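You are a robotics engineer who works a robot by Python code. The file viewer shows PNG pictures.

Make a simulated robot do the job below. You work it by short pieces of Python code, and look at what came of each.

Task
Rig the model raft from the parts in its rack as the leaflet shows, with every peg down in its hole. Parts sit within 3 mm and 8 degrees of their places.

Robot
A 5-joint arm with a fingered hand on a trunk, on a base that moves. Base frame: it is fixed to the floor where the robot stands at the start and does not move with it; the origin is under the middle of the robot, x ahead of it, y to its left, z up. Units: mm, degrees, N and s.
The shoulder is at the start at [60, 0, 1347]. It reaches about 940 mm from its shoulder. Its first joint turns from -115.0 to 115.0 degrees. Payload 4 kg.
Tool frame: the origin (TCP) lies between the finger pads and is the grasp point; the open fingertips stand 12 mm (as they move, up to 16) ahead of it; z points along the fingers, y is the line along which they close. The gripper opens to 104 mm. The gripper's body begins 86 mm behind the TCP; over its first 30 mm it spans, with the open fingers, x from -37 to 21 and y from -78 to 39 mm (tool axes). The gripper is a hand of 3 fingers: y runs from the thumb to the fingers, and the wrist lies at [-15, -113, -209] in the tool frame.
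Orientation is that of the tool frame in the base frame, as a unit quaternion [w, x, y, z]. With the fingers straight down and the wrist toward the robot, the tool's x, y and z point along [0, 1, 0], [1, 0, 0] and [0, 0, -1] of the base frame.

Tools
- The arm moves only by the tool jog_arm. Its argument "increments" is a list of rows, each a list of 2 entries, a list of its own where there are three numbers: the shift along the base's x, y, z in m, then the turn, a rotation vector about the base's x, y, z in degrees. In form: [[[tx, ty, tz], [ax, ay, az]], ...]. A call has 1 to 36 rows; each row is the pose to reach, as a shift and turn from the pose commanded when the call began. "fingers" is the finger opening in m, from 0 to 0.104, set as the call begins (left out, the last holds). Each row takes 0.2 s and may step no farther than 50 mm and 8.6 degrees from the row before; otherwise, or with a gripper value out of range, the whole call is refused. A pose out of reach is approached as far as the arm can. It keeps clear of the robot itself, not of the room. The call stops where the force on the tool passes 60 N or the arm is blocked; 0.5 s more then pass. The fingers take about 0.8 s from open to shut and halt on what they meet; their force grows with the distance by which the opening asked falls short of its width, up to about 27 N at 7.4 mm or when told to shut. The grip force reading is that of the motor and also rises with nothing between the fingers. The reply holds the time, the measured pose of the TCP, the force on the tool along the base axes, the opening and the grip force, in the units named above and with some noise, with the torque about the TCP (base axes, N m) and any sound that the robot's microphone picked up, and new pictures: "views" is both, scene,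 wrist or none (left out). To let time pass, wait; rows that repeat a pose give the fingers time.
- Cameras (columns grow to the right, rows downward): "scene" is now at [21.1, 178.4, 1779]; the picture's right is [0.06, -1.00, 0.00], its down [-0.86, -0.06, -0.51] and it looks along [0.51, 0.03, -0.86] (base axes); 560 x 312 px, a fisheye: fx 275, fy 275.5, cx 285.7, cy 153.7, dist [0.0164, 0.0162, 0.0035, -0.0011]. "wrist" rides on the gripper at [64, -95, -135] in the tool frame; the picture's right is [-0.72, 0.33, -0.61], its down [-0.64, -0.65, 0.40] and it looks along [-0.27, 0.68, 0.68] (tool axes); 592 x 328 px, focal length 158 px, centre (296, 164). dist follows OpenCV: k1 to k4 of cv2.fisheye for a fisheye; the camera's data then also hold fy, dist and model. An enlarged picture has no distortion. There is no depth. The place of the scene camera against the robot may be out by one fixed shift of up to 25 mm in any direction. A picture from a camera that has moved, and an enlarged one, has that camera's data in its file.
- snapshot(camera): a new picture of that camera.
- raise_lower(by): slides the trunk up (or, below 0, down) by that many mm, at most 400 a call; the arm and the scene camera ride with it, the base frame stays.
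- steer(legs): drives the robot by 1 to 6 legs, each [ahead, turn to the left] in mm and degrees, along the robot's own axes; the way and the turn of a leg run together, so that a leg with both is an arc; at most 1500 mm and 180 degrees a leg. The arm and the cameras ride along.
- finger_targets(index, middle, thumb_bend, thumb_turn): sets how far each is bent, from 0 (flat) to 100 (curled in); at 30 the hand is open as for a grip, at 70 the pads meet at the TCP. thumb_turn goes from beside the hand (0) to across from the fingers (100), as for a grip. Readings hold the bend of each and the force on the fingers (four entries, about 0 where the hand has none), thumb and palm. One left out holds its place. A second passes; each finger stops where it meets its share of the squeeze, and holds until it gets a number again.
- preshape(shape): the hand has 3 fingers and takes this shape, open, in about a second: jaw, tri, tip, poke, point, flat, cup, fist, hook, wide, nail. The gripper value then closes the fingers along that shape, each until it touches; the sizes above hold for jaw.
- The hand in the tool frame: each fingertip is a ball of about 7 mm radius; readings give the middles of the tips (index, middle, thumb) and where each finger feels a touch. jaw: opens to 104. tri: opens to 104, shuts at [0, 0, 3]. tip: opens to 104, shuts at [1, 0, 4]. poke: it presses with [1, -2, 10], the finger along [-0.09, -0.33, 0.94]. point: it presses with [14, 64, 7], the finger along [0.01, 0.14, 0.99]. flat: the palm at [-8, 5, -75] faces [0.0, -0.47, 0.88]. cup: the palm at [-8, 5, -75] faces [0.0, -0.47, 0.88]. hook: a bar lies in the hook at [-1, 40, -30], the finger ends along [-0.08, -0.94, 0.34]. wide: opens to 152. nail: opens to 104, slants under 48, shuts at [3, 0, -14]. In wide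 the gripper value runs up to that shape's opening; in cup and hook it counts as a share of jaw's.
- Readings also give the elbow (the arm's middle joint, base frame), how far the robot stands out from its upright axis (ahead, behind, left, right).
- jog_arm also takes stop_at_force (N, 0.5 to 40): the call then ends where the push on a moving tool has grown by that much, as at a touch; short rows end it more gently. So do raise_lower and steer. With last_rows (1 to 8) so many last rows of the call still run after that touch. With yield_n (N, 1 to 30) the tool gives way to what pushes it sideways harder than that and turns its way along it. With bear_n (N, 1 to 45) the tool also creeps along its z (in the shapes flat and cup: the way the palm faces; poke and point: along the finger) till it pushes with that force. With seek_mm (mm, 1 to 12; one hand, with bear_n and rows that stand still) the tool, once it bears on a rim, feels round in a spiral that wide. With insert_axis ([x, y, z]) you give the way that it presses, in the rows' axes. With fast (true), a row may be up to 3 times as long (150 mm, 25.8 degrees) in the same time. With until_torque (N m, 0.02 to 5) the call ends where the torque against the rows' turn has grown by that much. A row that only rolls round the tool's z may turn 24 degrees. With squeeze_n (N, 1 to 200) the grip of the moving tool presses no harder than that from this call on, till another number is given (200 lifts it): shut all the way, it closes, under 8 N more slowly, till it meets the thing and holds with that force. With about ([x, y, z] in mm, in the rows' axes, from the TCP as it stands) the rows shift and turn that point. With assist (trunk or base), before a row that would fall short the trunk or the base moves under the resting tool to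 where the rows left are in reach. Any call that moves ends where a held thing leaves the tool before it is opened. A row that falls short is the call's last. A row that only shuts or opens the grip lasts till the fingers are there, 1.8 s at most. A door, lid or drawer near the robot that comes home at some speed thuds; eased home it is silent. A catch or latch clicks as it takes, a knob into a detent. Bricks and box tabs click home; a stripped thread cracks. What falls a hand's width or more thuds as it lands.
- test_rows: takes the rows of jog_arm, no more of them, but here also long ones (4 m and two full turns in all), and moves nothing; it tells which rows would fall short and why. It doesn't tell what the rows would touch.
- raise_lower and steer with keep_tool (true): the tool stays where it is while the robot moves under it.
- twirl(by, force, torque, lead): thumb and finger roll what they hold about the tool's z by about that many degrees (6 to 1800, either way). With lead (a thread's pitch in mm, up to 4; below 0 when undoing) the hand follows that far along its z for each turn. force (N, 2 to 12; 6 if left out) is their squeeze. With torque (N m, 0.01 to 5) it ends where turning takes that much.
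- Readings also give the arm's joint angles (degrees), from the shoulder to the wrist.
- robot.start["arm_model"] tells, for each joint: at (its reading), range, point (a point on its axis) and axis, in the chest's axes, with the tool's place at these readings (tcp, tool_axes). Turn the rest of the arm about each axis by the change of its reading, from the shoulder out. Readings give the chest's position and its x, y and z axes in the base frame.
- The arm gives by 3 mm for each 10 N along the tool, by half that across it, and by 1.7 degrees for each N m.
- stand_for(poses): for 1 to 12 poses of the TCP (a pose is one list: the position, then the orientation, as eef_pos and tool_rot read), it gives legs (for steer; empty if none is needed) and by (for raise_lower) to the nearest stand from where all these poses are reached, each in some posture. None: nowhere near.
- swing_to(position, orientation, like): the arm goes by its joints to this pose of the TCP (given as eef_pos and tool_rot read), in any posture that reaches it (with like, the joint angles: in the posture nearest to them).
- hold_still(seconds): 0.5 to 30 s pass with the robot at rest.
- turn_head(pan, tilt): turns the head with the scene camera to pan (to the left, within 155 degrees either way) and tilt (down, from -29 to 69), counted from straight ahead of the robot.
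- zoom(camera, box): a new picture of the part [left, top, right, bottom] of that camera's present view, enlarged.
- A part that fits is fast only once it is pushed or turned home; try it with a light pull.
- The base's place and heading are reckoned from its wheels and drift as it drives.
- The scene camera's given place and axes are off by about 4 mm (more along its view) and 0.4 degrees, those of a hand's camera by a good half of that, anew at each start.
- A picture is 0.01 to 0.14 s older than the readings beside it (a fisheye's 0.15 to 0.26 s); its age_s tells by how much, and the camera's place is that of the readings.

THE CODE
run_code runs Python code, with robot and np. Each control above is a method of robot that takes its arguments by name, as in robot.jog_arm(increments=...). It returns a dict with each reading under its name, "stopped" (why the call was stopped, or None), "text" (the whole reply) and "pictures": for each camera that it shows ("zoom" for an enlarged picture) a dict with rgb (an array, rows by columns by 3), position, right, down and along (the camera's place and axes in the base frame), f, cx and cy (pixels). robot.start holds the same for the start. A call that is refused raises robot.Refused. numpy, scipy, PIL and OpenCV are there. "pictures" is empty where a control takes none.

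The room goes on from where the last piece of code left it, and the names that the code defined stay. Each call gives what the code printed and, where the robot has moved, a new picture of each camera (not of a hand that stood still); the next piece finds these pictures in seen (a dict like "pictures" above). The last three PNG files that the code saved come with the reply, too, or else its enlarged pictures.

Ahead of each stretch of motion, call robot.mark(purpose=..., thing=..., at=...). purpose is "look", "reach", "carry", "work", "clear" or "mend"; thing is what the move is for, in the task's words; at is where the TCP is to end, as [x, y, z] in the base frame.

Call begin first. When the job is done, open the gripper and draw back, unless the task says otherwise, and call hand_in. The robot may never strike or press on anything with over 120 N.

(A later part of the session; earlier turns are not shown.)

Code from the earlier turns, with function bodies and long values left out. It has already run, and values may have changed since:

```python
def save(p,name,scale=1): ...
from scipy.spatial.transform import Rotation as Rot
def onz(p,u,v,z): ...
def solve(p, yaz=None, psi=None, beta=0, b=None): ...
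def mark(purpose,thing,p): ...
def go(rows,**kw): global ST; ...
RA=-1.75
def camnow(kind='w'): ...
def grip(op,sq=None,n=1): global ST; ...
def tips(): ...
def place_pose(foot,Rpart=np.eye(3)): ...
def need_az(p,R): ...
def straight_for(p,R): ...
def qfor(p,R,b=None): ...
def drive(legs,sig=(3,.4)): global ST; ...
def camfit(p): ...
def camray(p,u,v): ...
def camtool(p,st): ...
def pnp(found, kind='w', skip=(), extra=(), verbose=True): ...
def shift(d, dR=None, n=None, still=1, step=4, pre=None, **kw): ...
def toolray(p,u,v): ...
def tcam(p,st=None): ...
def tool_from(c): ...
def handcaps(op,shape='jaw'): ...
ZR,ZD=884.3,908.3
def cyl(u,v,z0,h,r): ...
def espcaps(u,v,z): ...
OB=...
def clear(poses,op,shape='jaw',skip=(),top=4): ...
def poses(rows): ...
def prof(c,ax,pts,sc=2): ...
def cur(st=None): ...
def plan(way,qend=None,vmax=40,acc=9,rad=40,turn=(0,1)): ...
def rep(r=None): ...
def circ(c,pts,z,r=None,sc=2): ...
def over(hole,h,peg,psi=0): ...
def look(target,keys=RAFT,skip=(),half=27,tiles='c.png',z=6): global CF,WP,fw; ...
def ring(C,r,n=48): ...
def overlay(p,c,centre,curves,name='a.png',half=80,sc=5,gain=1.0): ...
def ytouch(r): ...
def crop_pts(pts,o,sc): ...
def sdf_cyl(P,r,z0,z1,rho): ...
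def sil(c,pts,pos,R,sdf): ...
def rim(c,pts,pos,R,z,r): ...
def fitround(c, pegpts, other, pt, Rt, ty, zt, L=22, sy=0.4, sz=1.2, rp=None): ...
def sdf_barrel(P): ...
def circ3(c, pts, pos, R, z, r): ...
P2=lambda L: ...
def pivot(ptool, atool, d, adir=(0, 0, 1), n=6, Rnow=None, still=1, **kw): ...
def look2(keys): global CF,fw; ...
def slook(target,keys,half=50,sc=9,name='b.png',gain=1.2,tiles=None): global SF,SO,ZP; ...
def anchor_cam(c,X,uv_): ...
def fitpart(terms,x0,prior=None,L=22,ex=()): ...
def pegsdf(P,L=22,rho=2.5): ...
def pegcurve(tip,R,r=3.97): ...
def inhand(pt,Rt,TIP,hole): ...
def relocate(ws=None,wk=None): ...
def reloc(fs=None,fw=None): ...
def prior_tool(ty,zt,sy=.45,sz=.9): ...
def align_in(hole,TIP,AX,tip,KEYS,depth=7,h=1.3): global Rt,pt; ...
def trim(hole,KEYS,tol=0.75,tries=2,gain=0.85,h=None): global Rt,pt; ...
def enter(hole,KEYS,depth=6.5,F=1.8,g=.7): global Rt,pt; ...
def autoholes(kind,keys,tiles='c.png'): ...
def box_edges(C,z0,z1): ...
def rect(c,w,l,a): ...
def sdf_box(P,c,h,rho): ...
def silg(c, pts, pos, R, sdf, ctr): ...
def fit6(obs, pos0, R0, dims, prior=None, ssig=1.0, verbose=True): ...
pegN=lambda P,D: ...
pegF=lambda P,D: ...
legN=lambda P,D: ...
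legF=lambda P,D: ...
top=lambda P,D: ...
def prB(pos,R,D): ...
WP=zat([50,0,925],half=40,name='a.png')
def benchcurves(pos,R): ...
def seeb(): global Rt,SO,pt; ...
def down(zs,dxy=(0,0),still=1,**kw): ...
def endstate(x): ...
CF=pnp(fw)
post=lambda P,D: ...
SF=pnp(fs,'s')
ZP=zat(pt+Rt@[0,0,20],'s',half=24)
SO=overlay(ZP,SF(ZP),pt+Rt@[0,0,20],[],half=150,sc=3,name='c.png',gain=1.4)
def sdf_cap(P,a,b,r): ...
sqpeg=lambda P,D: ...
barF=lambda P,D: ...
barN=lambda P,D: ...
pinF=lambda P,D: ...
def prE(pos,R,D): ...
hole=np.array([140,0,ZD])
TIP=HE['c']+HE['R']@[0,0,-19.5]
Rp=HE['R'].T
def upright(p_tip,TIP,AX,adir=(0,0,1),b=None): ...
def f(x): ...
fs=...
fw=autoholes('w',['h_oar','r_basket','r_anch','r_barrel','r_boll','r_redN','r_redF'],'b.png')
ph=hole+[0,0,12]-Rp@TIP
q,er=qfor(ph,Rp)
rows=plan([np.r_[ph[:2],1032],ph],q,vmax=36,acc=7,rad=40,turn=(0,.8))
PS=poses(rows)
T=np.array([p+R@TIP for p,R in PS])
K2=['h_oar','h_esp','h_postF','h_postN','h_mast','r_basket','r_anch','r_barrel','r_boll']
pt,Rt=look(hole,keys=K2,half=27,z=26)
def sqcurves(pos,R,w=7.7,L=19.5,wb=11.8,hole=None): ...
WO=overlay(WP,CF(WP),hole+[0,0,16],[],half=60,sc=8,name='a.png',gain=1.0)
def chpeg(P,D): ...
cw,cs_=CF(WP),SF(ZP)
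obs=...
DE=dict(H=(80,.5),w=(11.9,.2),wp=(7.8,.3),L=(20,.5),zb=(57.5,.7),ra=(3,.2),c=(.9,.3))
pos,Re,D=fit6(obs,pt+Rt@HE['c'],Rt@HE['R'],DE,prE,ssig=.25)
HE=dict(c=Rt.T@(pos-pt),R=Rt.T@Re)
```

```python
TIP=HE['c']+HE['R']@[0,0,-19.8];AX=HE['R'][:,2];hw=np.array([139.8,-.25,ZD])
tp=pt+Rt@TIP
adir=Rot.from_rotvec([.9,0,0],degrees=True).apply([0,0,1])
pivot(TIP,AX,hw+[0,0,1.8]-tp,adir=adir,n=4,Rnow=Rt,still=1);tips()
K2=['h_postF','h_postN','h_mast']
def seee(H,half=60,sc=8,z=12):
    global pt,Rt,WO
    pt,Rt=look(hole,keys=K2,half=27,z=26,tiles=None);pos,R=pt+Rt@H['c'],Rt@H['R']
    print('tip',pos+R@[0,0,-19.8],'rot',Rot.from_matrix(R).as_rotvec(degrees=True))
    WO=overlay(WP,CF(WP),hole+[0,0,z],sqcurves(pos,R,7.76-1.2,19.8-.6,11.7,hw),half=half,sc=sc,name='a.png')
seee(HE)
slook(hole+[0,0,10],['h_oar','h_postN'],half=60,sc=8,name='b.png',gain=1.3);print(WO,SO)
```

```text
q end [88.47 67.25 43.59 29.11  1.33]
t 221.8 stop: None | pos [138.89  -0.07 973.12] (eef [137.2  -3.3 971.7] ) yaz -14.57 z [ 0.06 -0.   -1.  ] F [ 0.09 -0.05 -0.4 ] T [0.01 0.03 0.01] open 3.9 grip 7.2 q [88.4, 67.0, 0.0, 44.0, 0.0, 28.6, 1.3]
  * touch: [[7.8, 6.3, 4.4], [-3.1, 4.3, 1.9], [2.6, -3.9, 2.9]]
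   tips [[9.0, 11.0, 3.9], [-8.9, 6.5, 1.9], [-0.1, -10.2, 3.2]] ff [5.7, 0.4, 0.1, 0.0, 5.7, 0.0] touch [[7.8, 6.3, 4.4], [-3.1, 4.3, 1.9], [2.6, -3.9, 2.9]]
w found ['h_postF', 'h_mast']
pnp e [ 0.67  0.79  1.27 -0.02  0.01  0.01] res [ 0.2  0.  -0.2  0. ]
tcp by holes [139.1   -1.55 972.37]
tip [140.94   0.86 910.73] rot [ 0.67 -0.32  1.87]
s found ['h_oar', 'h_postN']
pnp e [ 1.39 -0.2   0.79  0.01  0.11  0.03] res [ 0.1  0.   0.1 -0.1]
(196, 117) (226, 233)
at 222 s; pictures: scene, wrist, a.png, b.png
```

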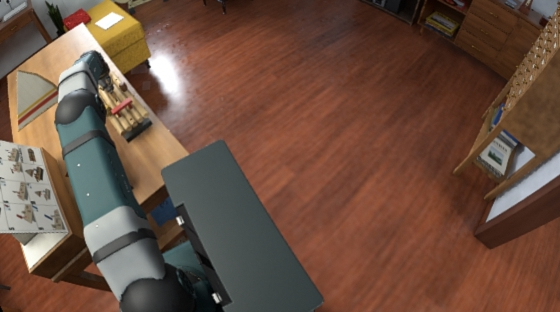

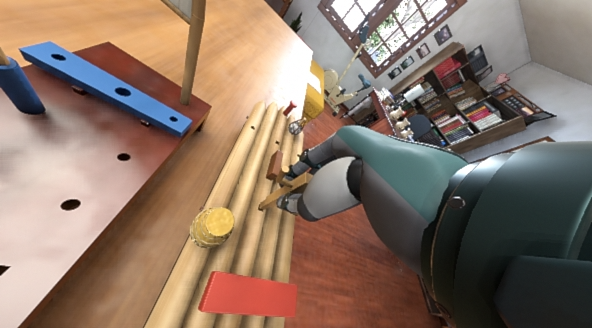

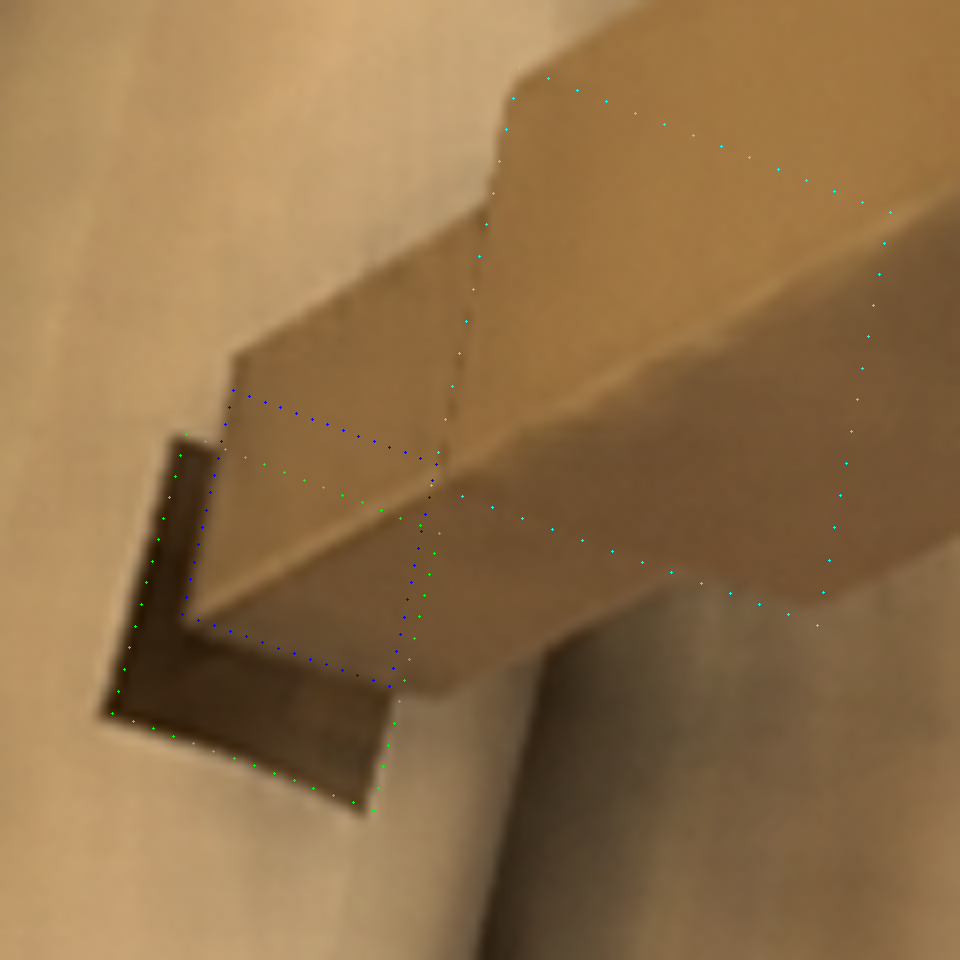

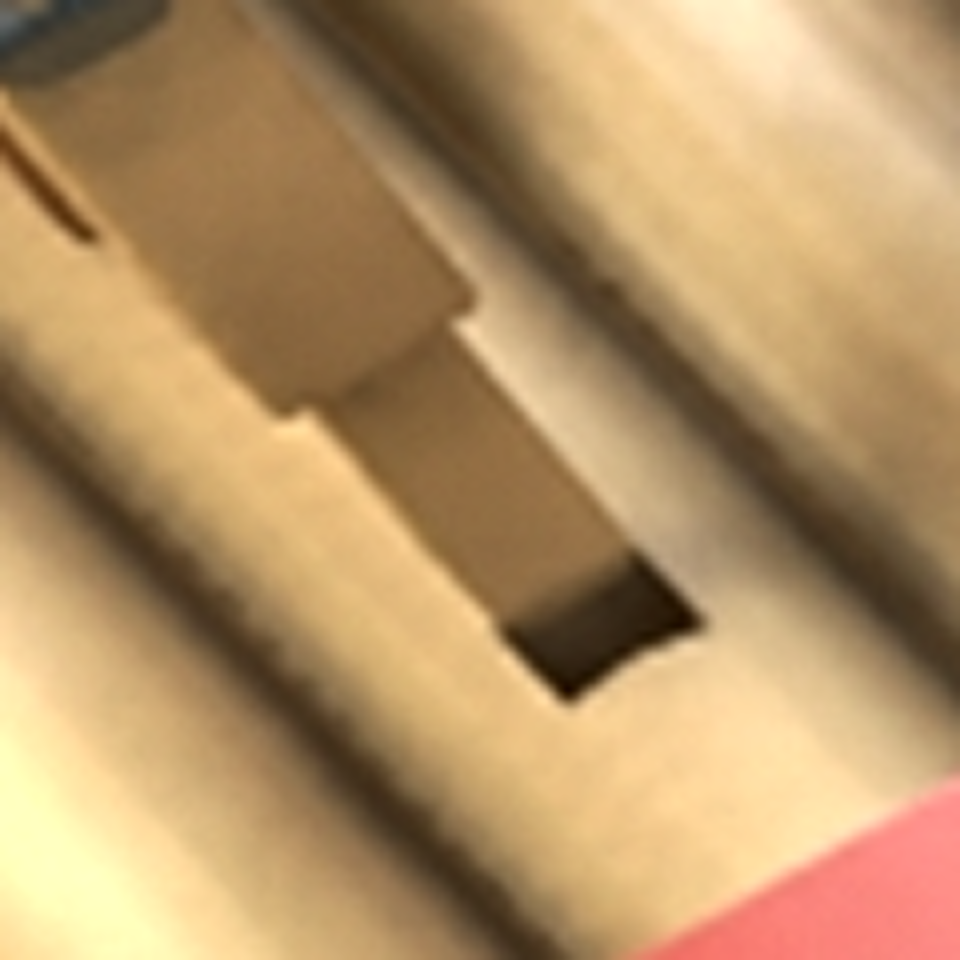

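```python
def shiftcam(c,d): return dict(c,position=np.array(c['position'])+d)
def holecam(c,pts,corners,hole,z=ZD-.7,w=4.2):
    # shift the camera so that the picked corners land on the hole's corners
    E=np.array([onz(c,*a,z)-np.r_[hole[0]+sx*w,hole[1]+sy*w,z] for a,(sx,sy) in zip(pts,corners)]);print('corner err',E[:,:2].round(2).tolist());return shiftcam(c,-E.mean(0))
cw=holecam(CF(WP),crop_pts([(173,432),(97,717),(366,820)],WO,8),[(1,1),(-1,1),(-1,-1)],hole)
cs_=holecam(SF(ZP),crop_pts([(710,627),(569,707)],SO,8),[(-1,-1),(-1,1)],hole)
obs=[(cw,crop_pts([(480,208),(360,277),(243,345),(228,365),(207,490),(184,612),(195,630),(310,668),(420,699),(450,697),(560,638),(680,577)],WO,8),chpeg,[0,0,-10],.1,0),
(cw,crop_pts([(525,75),(630,8),(508,105),(490,195),(720,582),(795,606),(820,604),(950,543)],WO,8),post,[0,0,10],.12,0),
(cs_,crop_pts([(315,413),(400,510),(490,612),(520,622),(570,595),(620,565),(625,535),(545,440),(460,330)],SO,8),chpeg,[0,0,-10],.15,1),
(cs_,crop_pts([(285,420),(300,410),(465,318),(470,290),(370,170),(260,35)],SO,8),post,[0,0,10],.2,1)]
DE2=dict(H=(80,.1),w=(11.7,.1),wp=(7.76,.1),L=(19.8,.2),c=(1.15,.1))
R0=Rt@HE['R']
pos,Re,D=fit6(obs,pt+Rt@HE['c'],R0,DE2,lambda p,R,D:np.r_[((Rt.T@(p-pt))[2]-42.3)/.7,Rot.from_matrix(R@R0.T).as_rotvec(degrees=True)/.6],ssig=.12)
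tp=pos-Re[:,2]*19.8;print('tip',tp,'by old model',pt+Rt@TIP)
```

```text
corner err [[-0.16, -0.07], [-0.24, -0.05], [-0.34, -0.24]]
corner err [[0.19, 0.11], [0.15, -0.17]]
pos [141.07   0.88 930.38] rot [-0.39 -0.65  2.01] sd [0.15 0.15 0.29 0.24 0.34 0.42] scene off [ 0.1  -0.6   0.17] {'H': np.float64(80.0), 'w': np.float64(11.68), 'wp': np.float64(7.81), 'L': np.float64(19.42), 'c': np.float64(1.21)}
    [ 0.    0.06  0.11  0.22  0.03 -0.09  0.07  0.06 -0.07  0.07  0.04  0.07]
    [-0.04 -0.02  0.1   0.07  0.01 -0.04 -0.06  0.04]
    [-0.31 -0.39 -0.11 -0.16 -0.13 -0.11 -0.06 -0.07  0.19]
    [ 0.11 -0.08  0.13 -0.15 -0.14 -0.03]
    prior [-0.4 -1.8 -0.6  0.2]
tip [141.3    0.75 910.58] by old model [140.94   0.86 910.73]
at 222 s; pictures: none, as the robot has not moved
```

```python
down([.4,1.0,1.9,2.9,3.9,4.9,5.9,7,8],dxy=(-1.2,-.5),stop_at_force=1.8);tips()
seee(HE)
slook(hole+[0,0,10],['h_oar','h_postN'],half=60,sc=8,name='b.png',gain=1.3);print(WO,SO)
```

```text
t 223.0 stop: stopped in row 3: the force on the tool changed by as much as was asked; the commanded pose now lies on the row's line, as far along as the tool got | pos [138.4   -2.06 970.98] (eef [137.12  -2.45 971.2 ] ) yaz -14.71 z [ 0.06 -0.   -1.  ] F [-0.4  -0.69  0.9 ] T [0.03 0.01 0.  ] open 3.9 grip 7.3 q [88.4, 67.0, 0.0, 44.2, 0.0, 28.5, 1.3]
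  * touch: [[8.4, 6.6, 3.7], [-2.8, 4.1, 3.2], [2.3, -4.4, 2.7]]
  * stopped in row 3: the force on the tool changed by as much as was asked; the commanded pose now lies on the row's line, as far along as the tool got
   tips [[9.0, 11.0, 3.9], [-8.1, 6.3, 3.1], [-0.1, -10.2, 3.2]] ff [5.7, 0.6, 0.1, 0.0, 6.1, 0.0] touch [[8.4, 6.6, 3.7], [-2.8, 4.1, 3.2], [2.3, -4.4, 2.7]]
w found ['h_postF', 'h_mast']
pnp e [ 0.74 -0.18  0.21  0.    0.01  0.01] res [ 0. -0. -0.  0.]
tcp by holes [138.76  -2.67 971.41]
tip [140.47  -0.18 909.77] rot [ 0.76 -0.21  1.74]
s found ['h_oar', 'h_postN']
pnp e [ 1.4  -0.13  0.76  0.01  0.11  0.02] res [ 0.1  0.   0.  -0.1]
(201, 125) (226, 233)
at 223 s; pictures: scene, wrist, a.png, b.png
```

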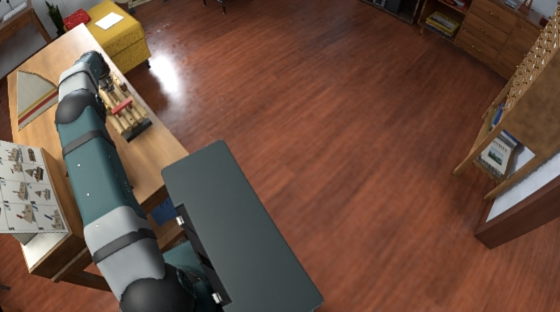

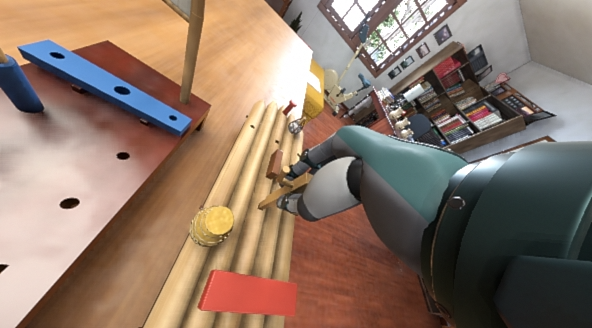

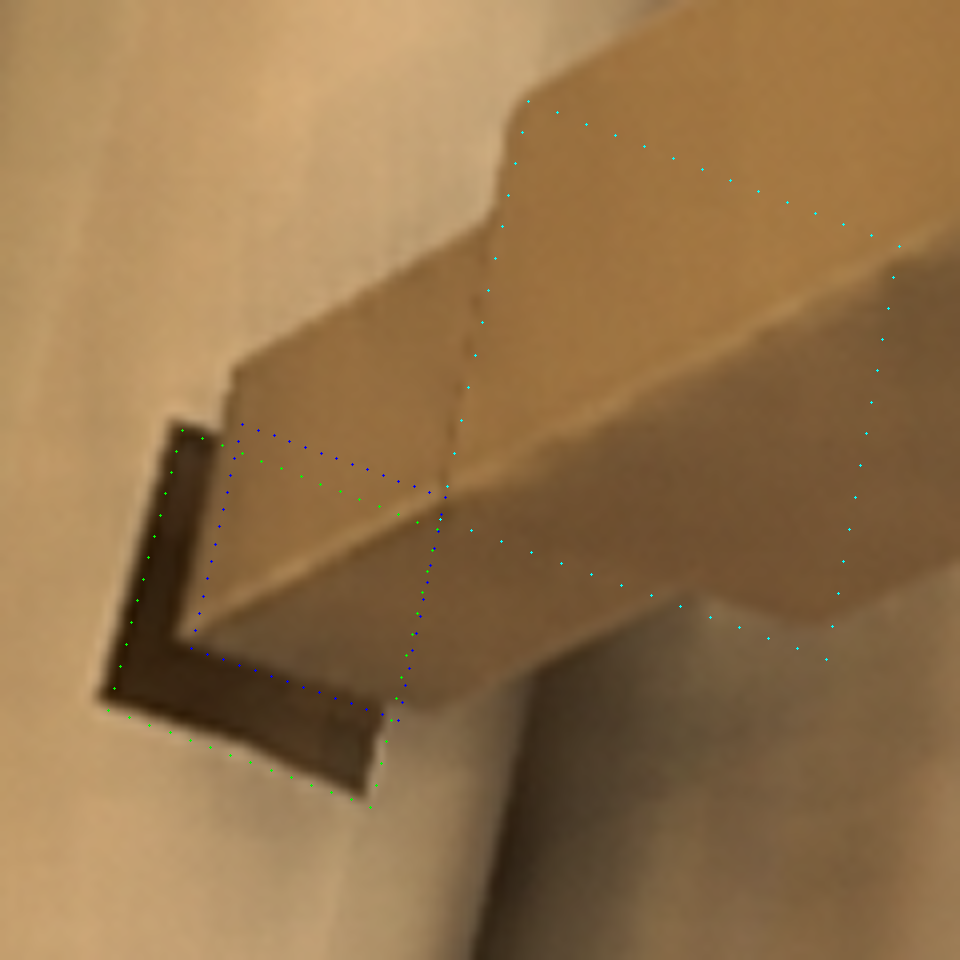

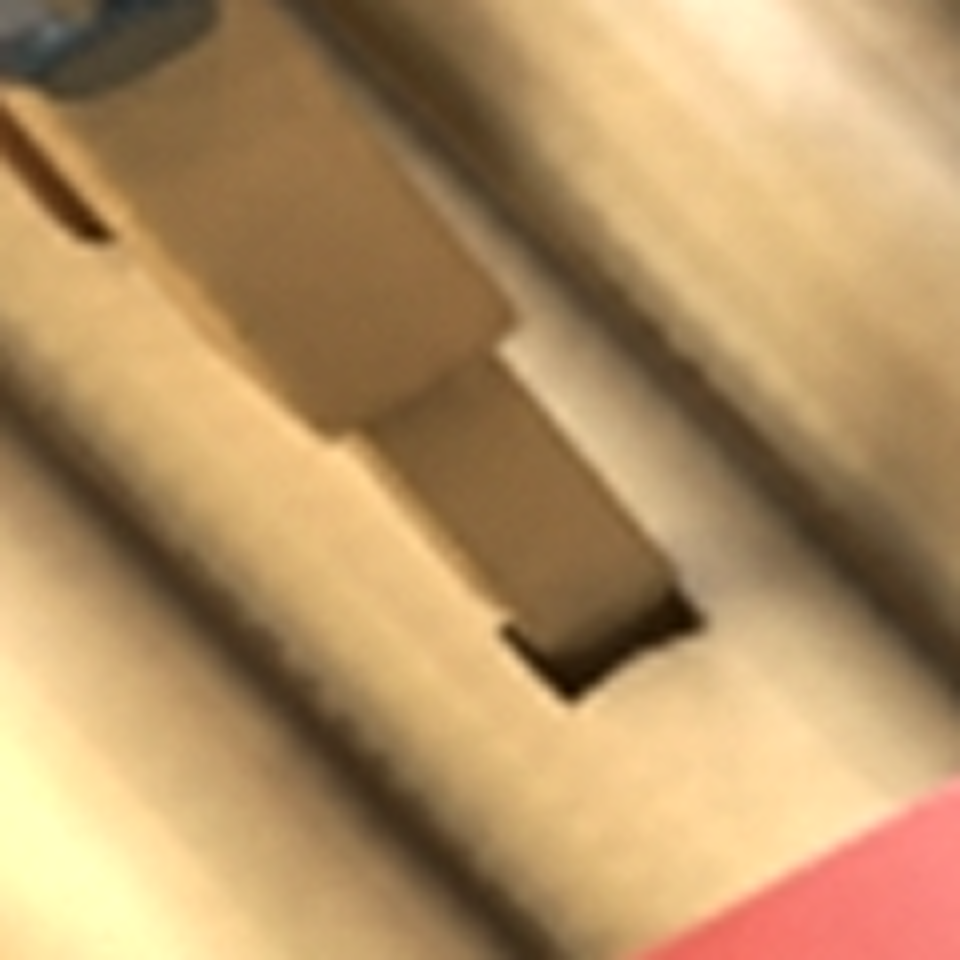

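```python
cw=holecam(CF(WP),crop_pts([(171,418),(95,699),(366,802)],WO,8),[(1,1),(-1,1),(-1,-1)],hole)
cs_=holecam(SF(ZP),crop_pts([(710,627),(571,707)],SO,8),[(-1,-1),(-1,1)],hole)
obs=[(cw,crop_pts([(480,226),(360,294),(243,362),(228,385),(203,510),(178,630),(188,646),(300,682),(405,711),(440,709),(560,652),(680,594)],WO,8),chpeg,[0,0,-10],.1,0),
(cw,crop_pts([(530,92),(670,10),(508,125),(492,205),(720,599),(800,622),(830,621),(950,564)],WO,8),post,[0,0,10],.12,0),
(cs_,crop_pts([(580,655),(620,628),(660,603),(665,565),(580,455),(505,355)],SO,8),chpeg,[0,0,-10],.15,1),
(cs_,crop_pts([(335,441),(350,432),(505,338),(510,305),(410,180),(300,45)],SO,8),post,[0,0,10],.2,1)]
R0=Rt@HE['R']
for zc in (908.3,907.6):
    pos,Re,D=fit6(obs,pt+Rt@HE['c'],R0,DE2,lambda p,R,D:np.r_[(p[2]-D['L']-zc)/.1,Rot.from_matrix(R@R0.T).as_rotvec(degrees=True)/.6],ssig=.3)
    tp=pos-Re[:,2]*D['L'];print('tip',tp,'by old model',pt+Rt@TIP)
```

```text
corner err [[0.14, -0.04], [0.16, 0.0], [0.09, -0.21]]
corner err [[0.15, 0.2], [0.02, -0.15]]
pos [141.25  -0.57 928.12] rot [ 0.33 -0.7   2.67] sd [0.09 0.09 0.17 0.25 0.28 0.5 ] scene off [-0.06  0.01 -0.07] {'H': np.float64(80.0), 'w': np.float64(11.73), 'wp': np.float64(7.82), 'L': np.float64(19.82), 'c': np.float64(1.17)}
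    [ 0.03  0.06  0.07 -0.   -0.06 -0.08  0.01  0.01 -0.11 -0.02  0.04  0.08]
    [-0.03 -0.08  0.15  0.15  0.03 -0.06  0.03  0.06]
    [ 0.18  0.06  0.01 -0.16 -0.    0.23]
    [-0.06 -0.09 -0.23 -0.05 -0.   -0.02]
    prior [-0.  -0.7 -0.8  1.5]
tip [141.49  -0.45 908.3 ] by old model [140.47  -0.18 909.77]
pos [141.54  -0.84 927.48] rot [ 0.31 -0.71  2.78] sd [0.1  0.1  0.18 0.22 0.3  0.49] scene off [0.14 0.26 0.22] {'H': np.float64(80.0), 'w': np.float64(11.74), 'wp': np.float64(7.84), 'L': np.float64(19.86), 'c': np.float64(1.18)}
    [ 0.03  0.07  0.08 -0.   -0.05 -0.08  0.01  0.01 -0.1  -0.01  0.05  0.09]
    [-0.01 -0.06  0.13  0.13  0.03 -0.06  0.05  0.08]
    [ 0.16  0.04 -0.01 -0.18 -0.02  0.21]
    [-0.08 -0.11 -0.23 -0.07 -0.02 -0.04]
    prior [ 0.2 -0.7 -0.9  1.7]
tip [141.78  -0.73 907.62] by old model [140.47  -0.18 909.77]
at 223 s; pictures: none, as the robot has not moved
```

```python
pos,Re,D=fit6(obs,pt+Rt@HE['c'],R0,DE2,lambda p,R,D:np.r_[(p[2]-D['L']-908.3)/.1,Rot.from_matrix(R@R0.T).as_rotvec(degrees=True)/.6],ssig=.3,verbose=False)
HE=dict(c=Rt.T@(pos-pt),R=Rt.T@Re);TIP=HE['c']+HE['R']@[0,0,-19.8]
down([-.7,-.5,.2,1.1,2,3,4,5,6],dxy=(-1.55,.4),stop_at_force=1.8);tips()
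seee(HE)
slook(hole+[0,0,10],['h_oar','h_postN'],half=60,sc=8,name='b.png',gain=1.3);print(WO,SO)
```

```text
t 225.2 stop: None | pos [135.73  -1.83 964.88] (eef [132.97  -3.64 962.8 ] ) yaz -14.66 z [ 0.06 -0.   -1.  ] F [-0.2  -0.35  0.8 ] T [-0.02 -0.01 -0.02] open 3.9 grip 6.9 q [88.4, 66.8, 0.0, 45.8, 0.0, 27.1, 1.3]
  * touch: [[8.4, 6.1, 3.9], [-1.9, 2.6, 2.6], [2.4, -3.3, 2.3]]
   tips [[9.0, 11.0, 3.9], [-8.8, 4.9, 2.3], [0.9, -10.1, 2.9]] ff [5.7, 0.7, 0.0, 0.0, 5.7, 0.1] touch [[8.4, 6.1, 3.9], [-1.9, 2.6, 2.6], [2.4, -3.3, 2.3]]
w found ['h_postF', 'h_mast']
pnp e [-0.08  0.53  0.68 -0.01 -0.    0.  ] res [ 0.1  0.  -0.1 -0. ]
tcp by holes [135.71  -2.31 964.14]
tip [138.54  -0.09 901.05] rot [ 0.31 -0.79  2.72]
s found ['h_oar', 'h_postN']
pnp e [ 1.34 -0.21  0.8   0.    0.11  0.02] res [ 0.1  0.   0.1 -0. ]
(198, 121) (226, 233)
at 225 s; pictures: scene, wrist, a.png, b.png
```

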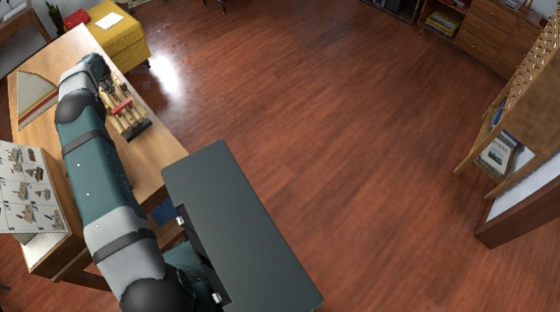

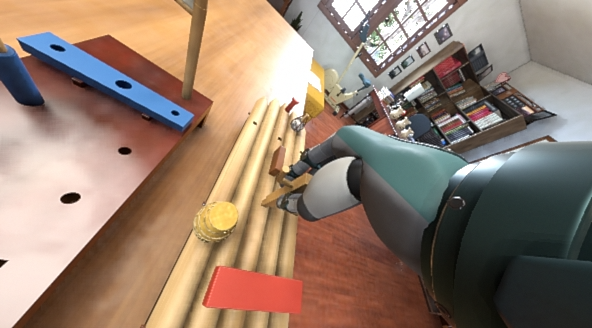

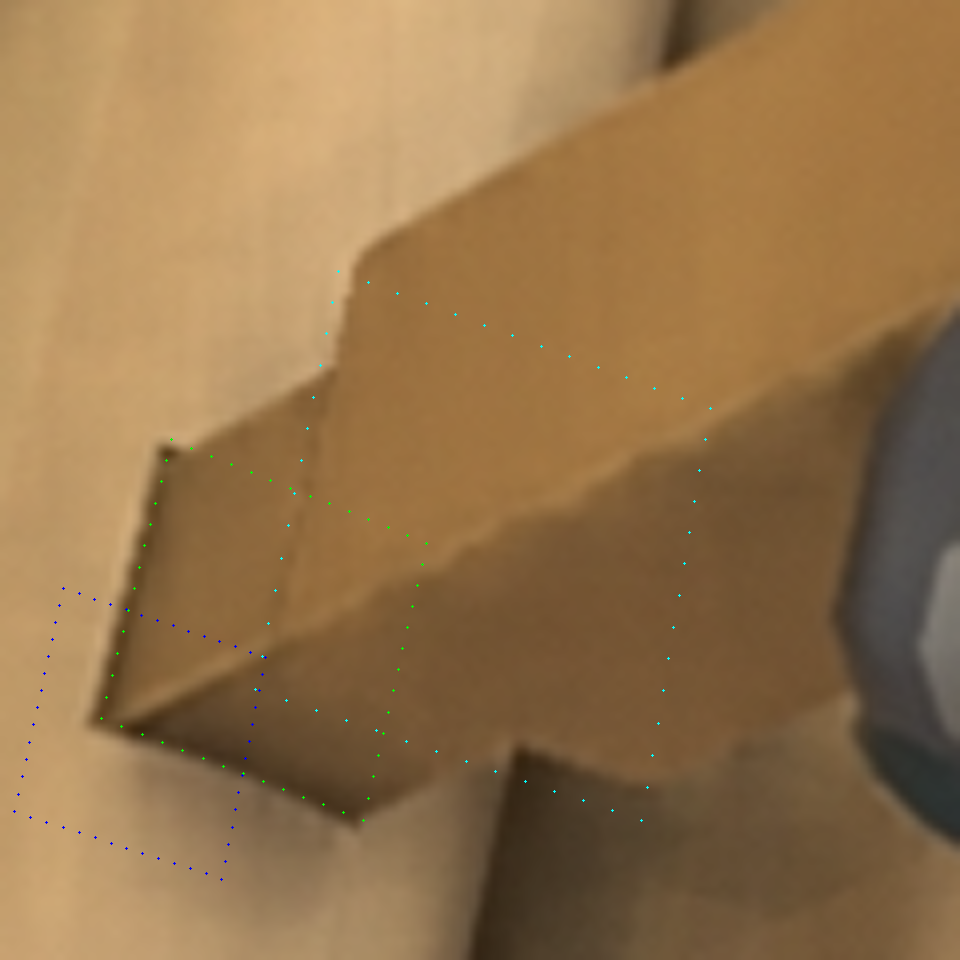

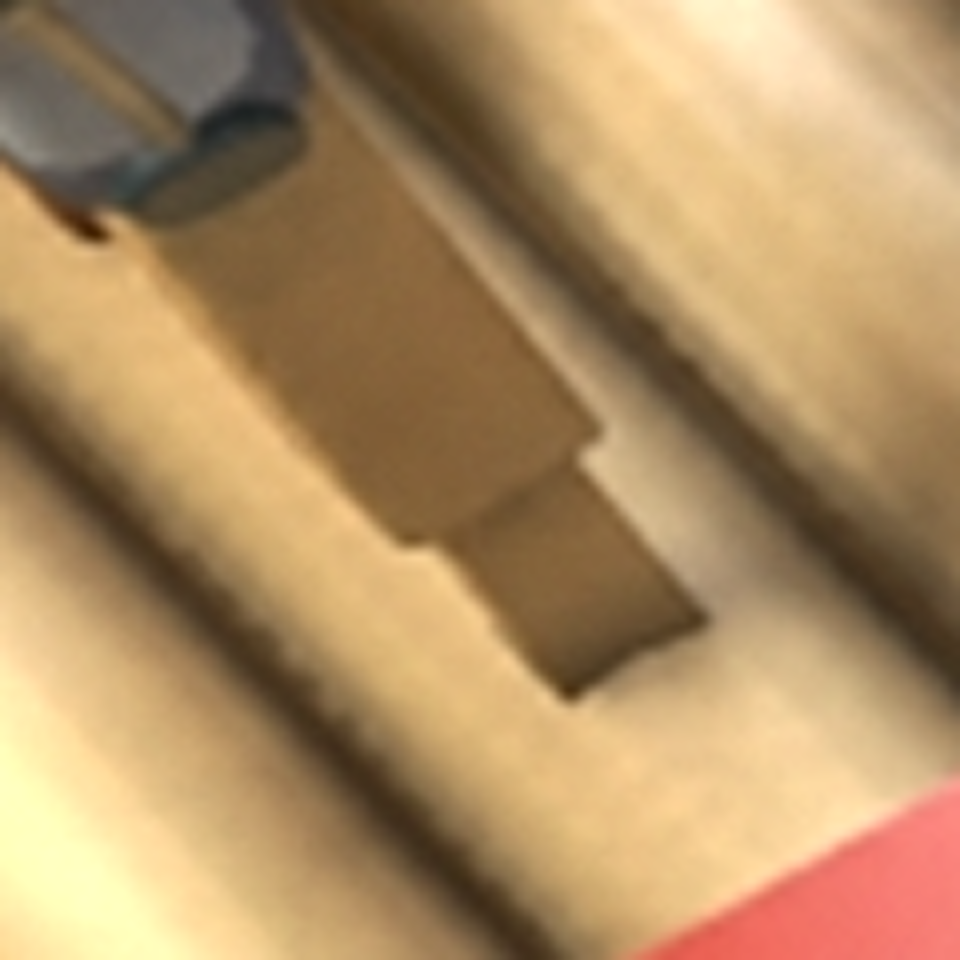

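```python
down([1.5,3.5,6,8.5,10.5,12,13.2,14],dxy=(1.6,.2),stop_at_force=2.6);tips()
seee(HE)
slook(hole+[0,0,10],['h_oar','h_postN'],half=60,sc=8,name='b.png',gain=1.3);print(WO,SO)
```

```text
t 227.2 stop: None | pos [138.61  -2.41 952.17] (eef [135.84  -3.67 951.3 ] ) yaz -14.62 z [ 0.06 -0.   -1.  ] F [-1.54  0.54  0.1 ] T [-0.    0.01 -0.01] open 4.6 grip 6.6 q [88.4, 68.7, 0.0, 44.1, 0.0, 26.8, 1.4]
  * touch: [[7.9, 7.0, 4.0], [-3.1, 4.4, 2.0], [2.1, -4.6, 2.8]]
   tips [[9.0, 11.0, 3.9], [-9.3, 6.4, 2.2], [0.9, -10.1, 2.9]] ff [5.6, 0.3, 0.0, 0.0, 6.0, 0.0] touch [[7.9, 7.0, 4.0], [-3.1, 4.4, 2.0], [2.1, -4.6, 2.8]]
w found ['h_postF', 'h_mast']
pnp e [-0.61  0.03  0.21 -0.   -0.01  0.  ] res [ 0.1 -0.  -0.1  0. ]
tcp by holes [138.65  -2.01 951.62]
tip [141.41   0.23 888.52] rot [ 0.33 -0.73  2.78]
s found ['h_oar', 'h_postN']
pnp e [ 1.4  -0.2   0.8   0.01  0.11  0.02] res [ 0.1  0.   0.  -0. ]
(203, 123) (226, 233)
at 227 s; pictures: scene, wrist, a.png, b.png
```

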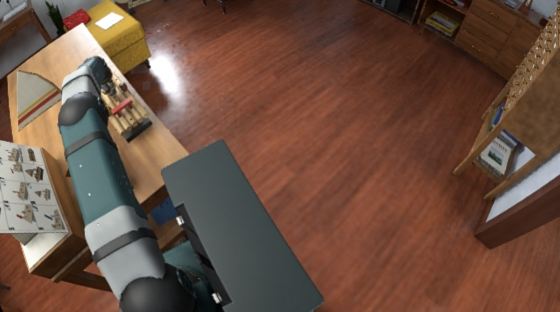

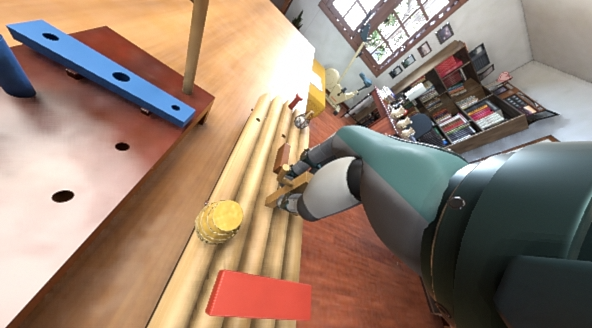

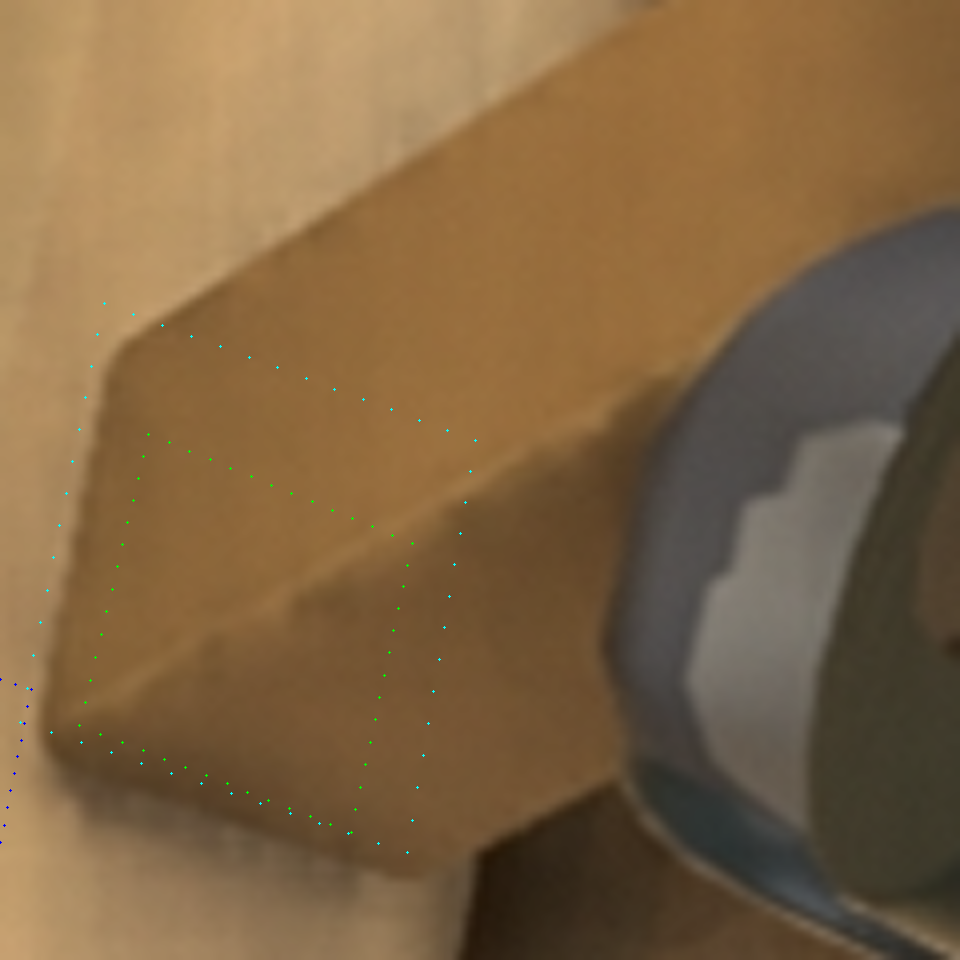

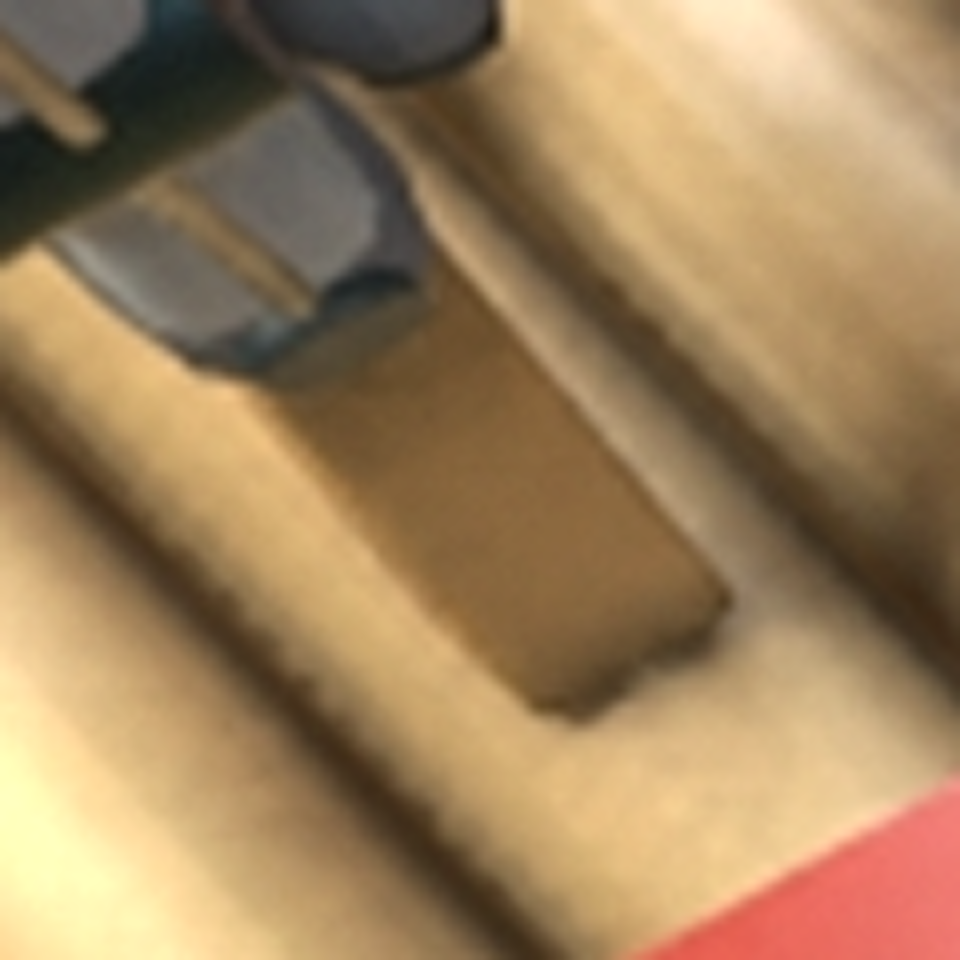

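```python
down([.9,1.8,2.4],dxy=(-.6,0),stop_at_force=2.4)
mark('clear','forked post',cur()[0]+[0,0,75])
grip(0.036)
seee(HE)
slook(hole+[0,0,10],['h_oar','h_postN'],half=60,sc=8,name='b.png',gain=1.3);print(WO,SO)
```

```text
t 228.2 stop: stopped in row 3: the force on the tool changed by as much as was asked; the commanded pose now lies on the row's line, as far along as the tool got | pos [138.17  -2.4  951.79] (eef [135.44  -3.56 950.9 ] ) yaz -14.63 z [ 0.06 -0.   -1.  ] F [ 0.52 -1.1   1.5 ] T [-0.04  0.01  0.01] open 4.3 grip 7.2 q [88.4, 68.7, 0.0, 44.4, 0.0, 26.7, 1.4]
  * touch: [[8.1, 7.2, 3.5], [-3.4, 3.2, 1.6], [1.9, -4.3, 2.8]]
  * stopped in row 3: the force on the tool changed by as much as was asked; the commanded pose now lies on the row's line, as far along as the tool got
t 229.5 stop: None | pos [138.21  -0.62 951.22] (eef [135.59  -2.49 949.5 ] ) yaz -14.67 z [ 0.06 -0.   -1.  ] F [-0.58 -0.01 -0.5 ] T [-0.04 -0.   -0.04] open 35.2 grip 0.0 q [88.4, 68.7, 0.0, 44.4, 0.0, 26.6, 1.4]
tips [[8.1, 24.6, 5.0], [-8.9, 25.3, 4.7], [0.0, -26.2, 3.1]] ff [0.1, 0.1, 0.0, 0.1, 0.0, 0.0] touch None
w found ['h_postF', 'h_mast']
pnp e [ 0.74  0.49  0.53 -0.01  0.01  0.01] res [ 0.1 -0.  -0.1  0.1]
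tcp by holes [138.21  -1.69 951.12]
tip [140.9    0.49 888.02] rot [ 0.28 -0.66  2.71]
s found ['h_oar', 'h_postN']
pnp e [ 1.39 -0.18  0.81  0.    0.11  0.02] res [ 0.1 -0.   0.  -0. ]
(194, 120) (226, 233)
at 230 s; pictures: scene, wrist, a.png, b.png
```

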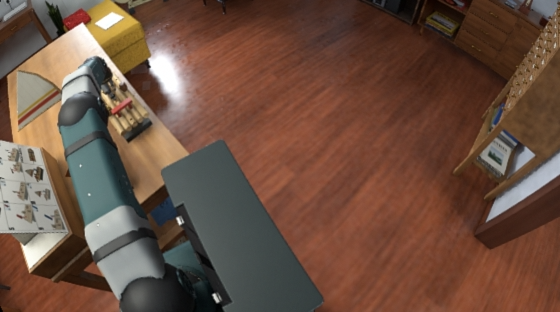

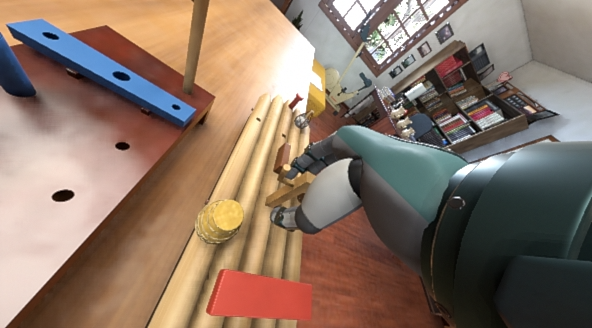

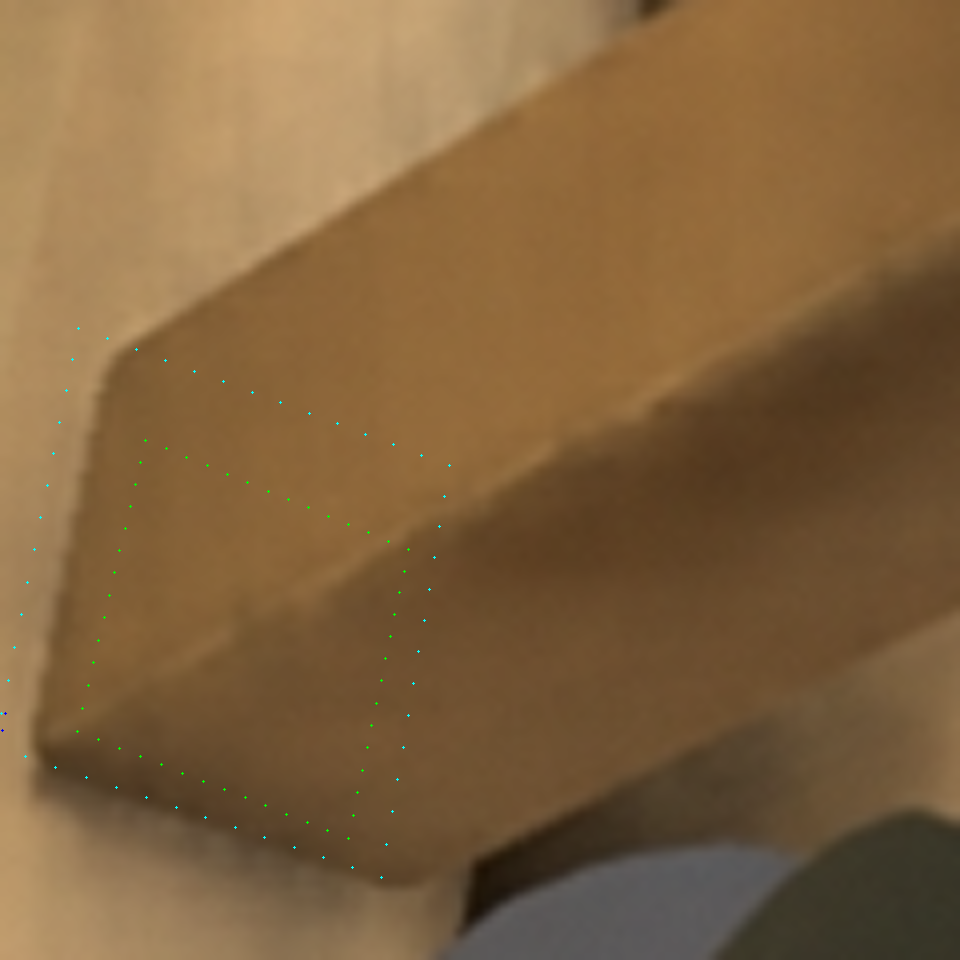

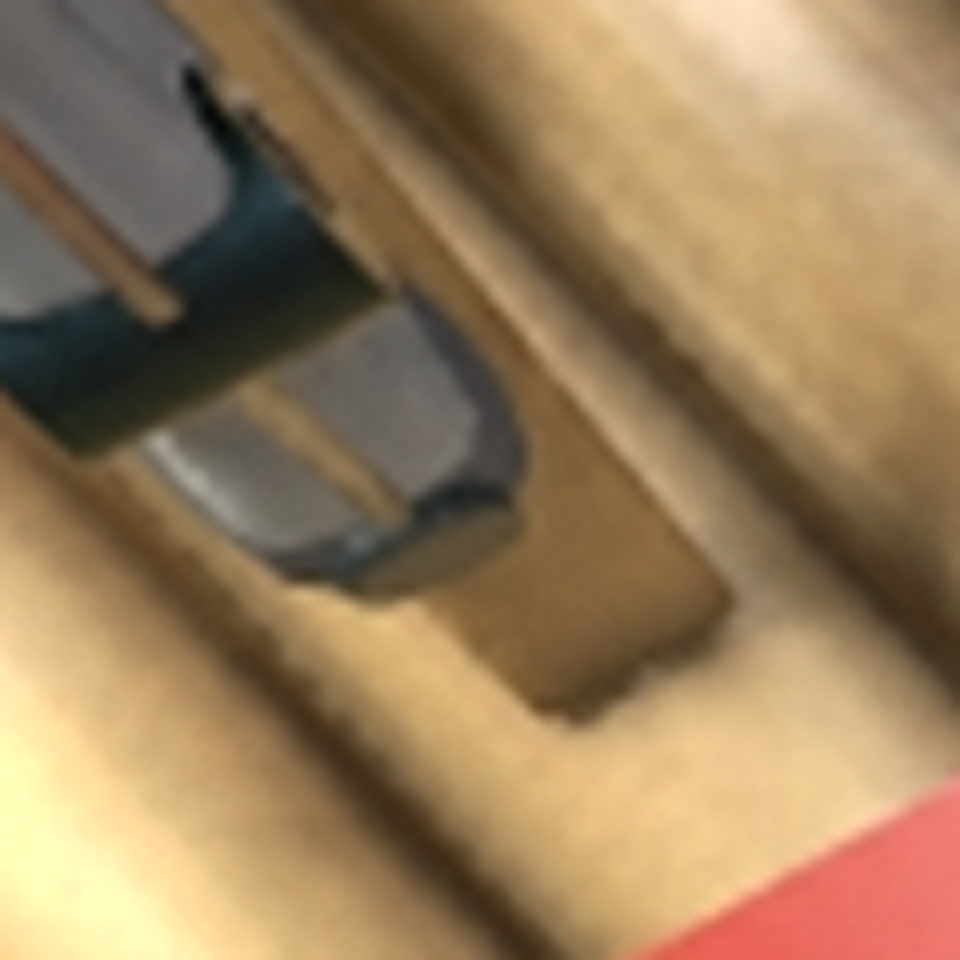

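```python
cw,cs_=CF(WP),SF(ZP)
obs=[(cw,crop_pts([(120,347),(380,190),(650,20),(100,390),(70,560),(38,740),(60,770),(220,830),(370,882),(430,880),(560,818),(700,748),(940,622)],WO,8),post,[0,0,10],.12,0),
(cs_,crop_pts([(440,618),(520,700),(545,714),(725,618),(730,590),(620,455),(500,308),(400,185),(300,60)],SO,8),post,[0,0,10],.2,1)]
pos,Re,D=fit6(obs,hole,np.eye(3),dict(H=(80,.1),w=(11.75,.1)),lambda p,R,D:np.r_[(p[:2]-hole[:2])/.3],ssig=.2)
```

```text
pos [139.84  -0.03 908.82] rot [0.19 0.16 1.62] sd [0.15 0.14 0.29 0.32 0.48 0.76] scene off [-0.01  0.05 -0.02] {'H': np.float64(80.0), 'w': np.float64(11.77)}
    [ 0.07 -0.03  0.03  0.13 -0.01 -0.14 -0.02  0.04 -0.01 -0.02  0.07  0.08 -0.02]
    [-0.17  0.02 -0.12  0.15 -0.09 -0.08 -0.07 -0.05  0.04]
    prior [-0.5 -0.1]
at 230 s; pictures: none, as the robot has not moved
```

```python
OB['esp']=espcaps(140,0,ZD+2)
OAR=np.array([31.9,235.7,ZR]);OB['oar']=[((30.3,183.2,942.8),(34,300,874.5),4),((31.9,235.7,884),(31.9,235.7,905),8)]
q,Rg,psi,e=solve(OAR+[0,0,21],yaz=RA);print(q,psi)
pg=OAR+[0,0,18]-Rg@[.6,-.4,3.5];p1=pg+[0,0,82]
q,R,psi,e=solve(p1,yaz=RA)
p0=cur()[0]
mark('reach','oar',pg)
rows=plan([p0+[0,0,88],p1+[8,-25,25],p1],q,vmax=36,acc=7,rad=[32,40],turn=(.25,1))
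clear(poses(rows),36,'tri');go(rows)
ST=robot.preshape(shape='tip');rep();tips()
OK_=['r_basket','r_anch','r_barrel','r_boll','r_esp','bbN']
pt,Rt=look(OAR,keys=OK_,half=36,z=25)
```

```text
[70.54 51.81  0.   85.68  0.    5.26  7.43] 4.48867694723593
rows 14 ikerr 0.0 qmin [71. 43. 44. 13.  1.] qmax [88. 68. 86. 33.  7.]
clear [('esp', (7.7, 'middle')), ('barrel', (14.7, 'middle')), ('basket', (22.4, 'thumb')), ('cb', (23.3, 'index'))]
t 232.8 stop: None | pos [ 30.01 234.74 990.68] (eef [ 28.88 231.46 988.4 ] ) yaz -2.14 z [ 0.    0.07 -1.  ] F [ 0.45 -0.03  0.1 ] T [-0.    0.01 -0.02] open 35.3 grip 0.1 q [71.1, 43.0, 0.0, 86.2, 0.0, 13.8, 7.4]
t 233.7 stop: None | pos [ 30.15 234.92 991.01] (eef [ 28.98 231.63 988.7 ] ) yaz -2.14 z [ 0.    0.07 -1.  ] F [-0.14 -0.04  0.2 ] T [-0.02 -0.01  0.01] open 97.2 grip 0.1 q [71.1, 42.9, 0.0, 86.2, 0.0, 13.8, 7.4]
   tips [[0.7, 58.6, 1.8], [-9.1, -4.2, -42.4], [-0.1, -59.4, 1.7]] ff [0.0, 0.0, 0.0, 0.0, 0.0, 0.0] touch None
w found ['r_basket']
pnp e [ 0.58 -1.    0.87  0.02  0.01 -0.  ] res [ 0. -0.]
tcp by holes [ 31.65 234.85 991.21]
at 236 s; pictures: scene, wrist, c.png, a.png
```

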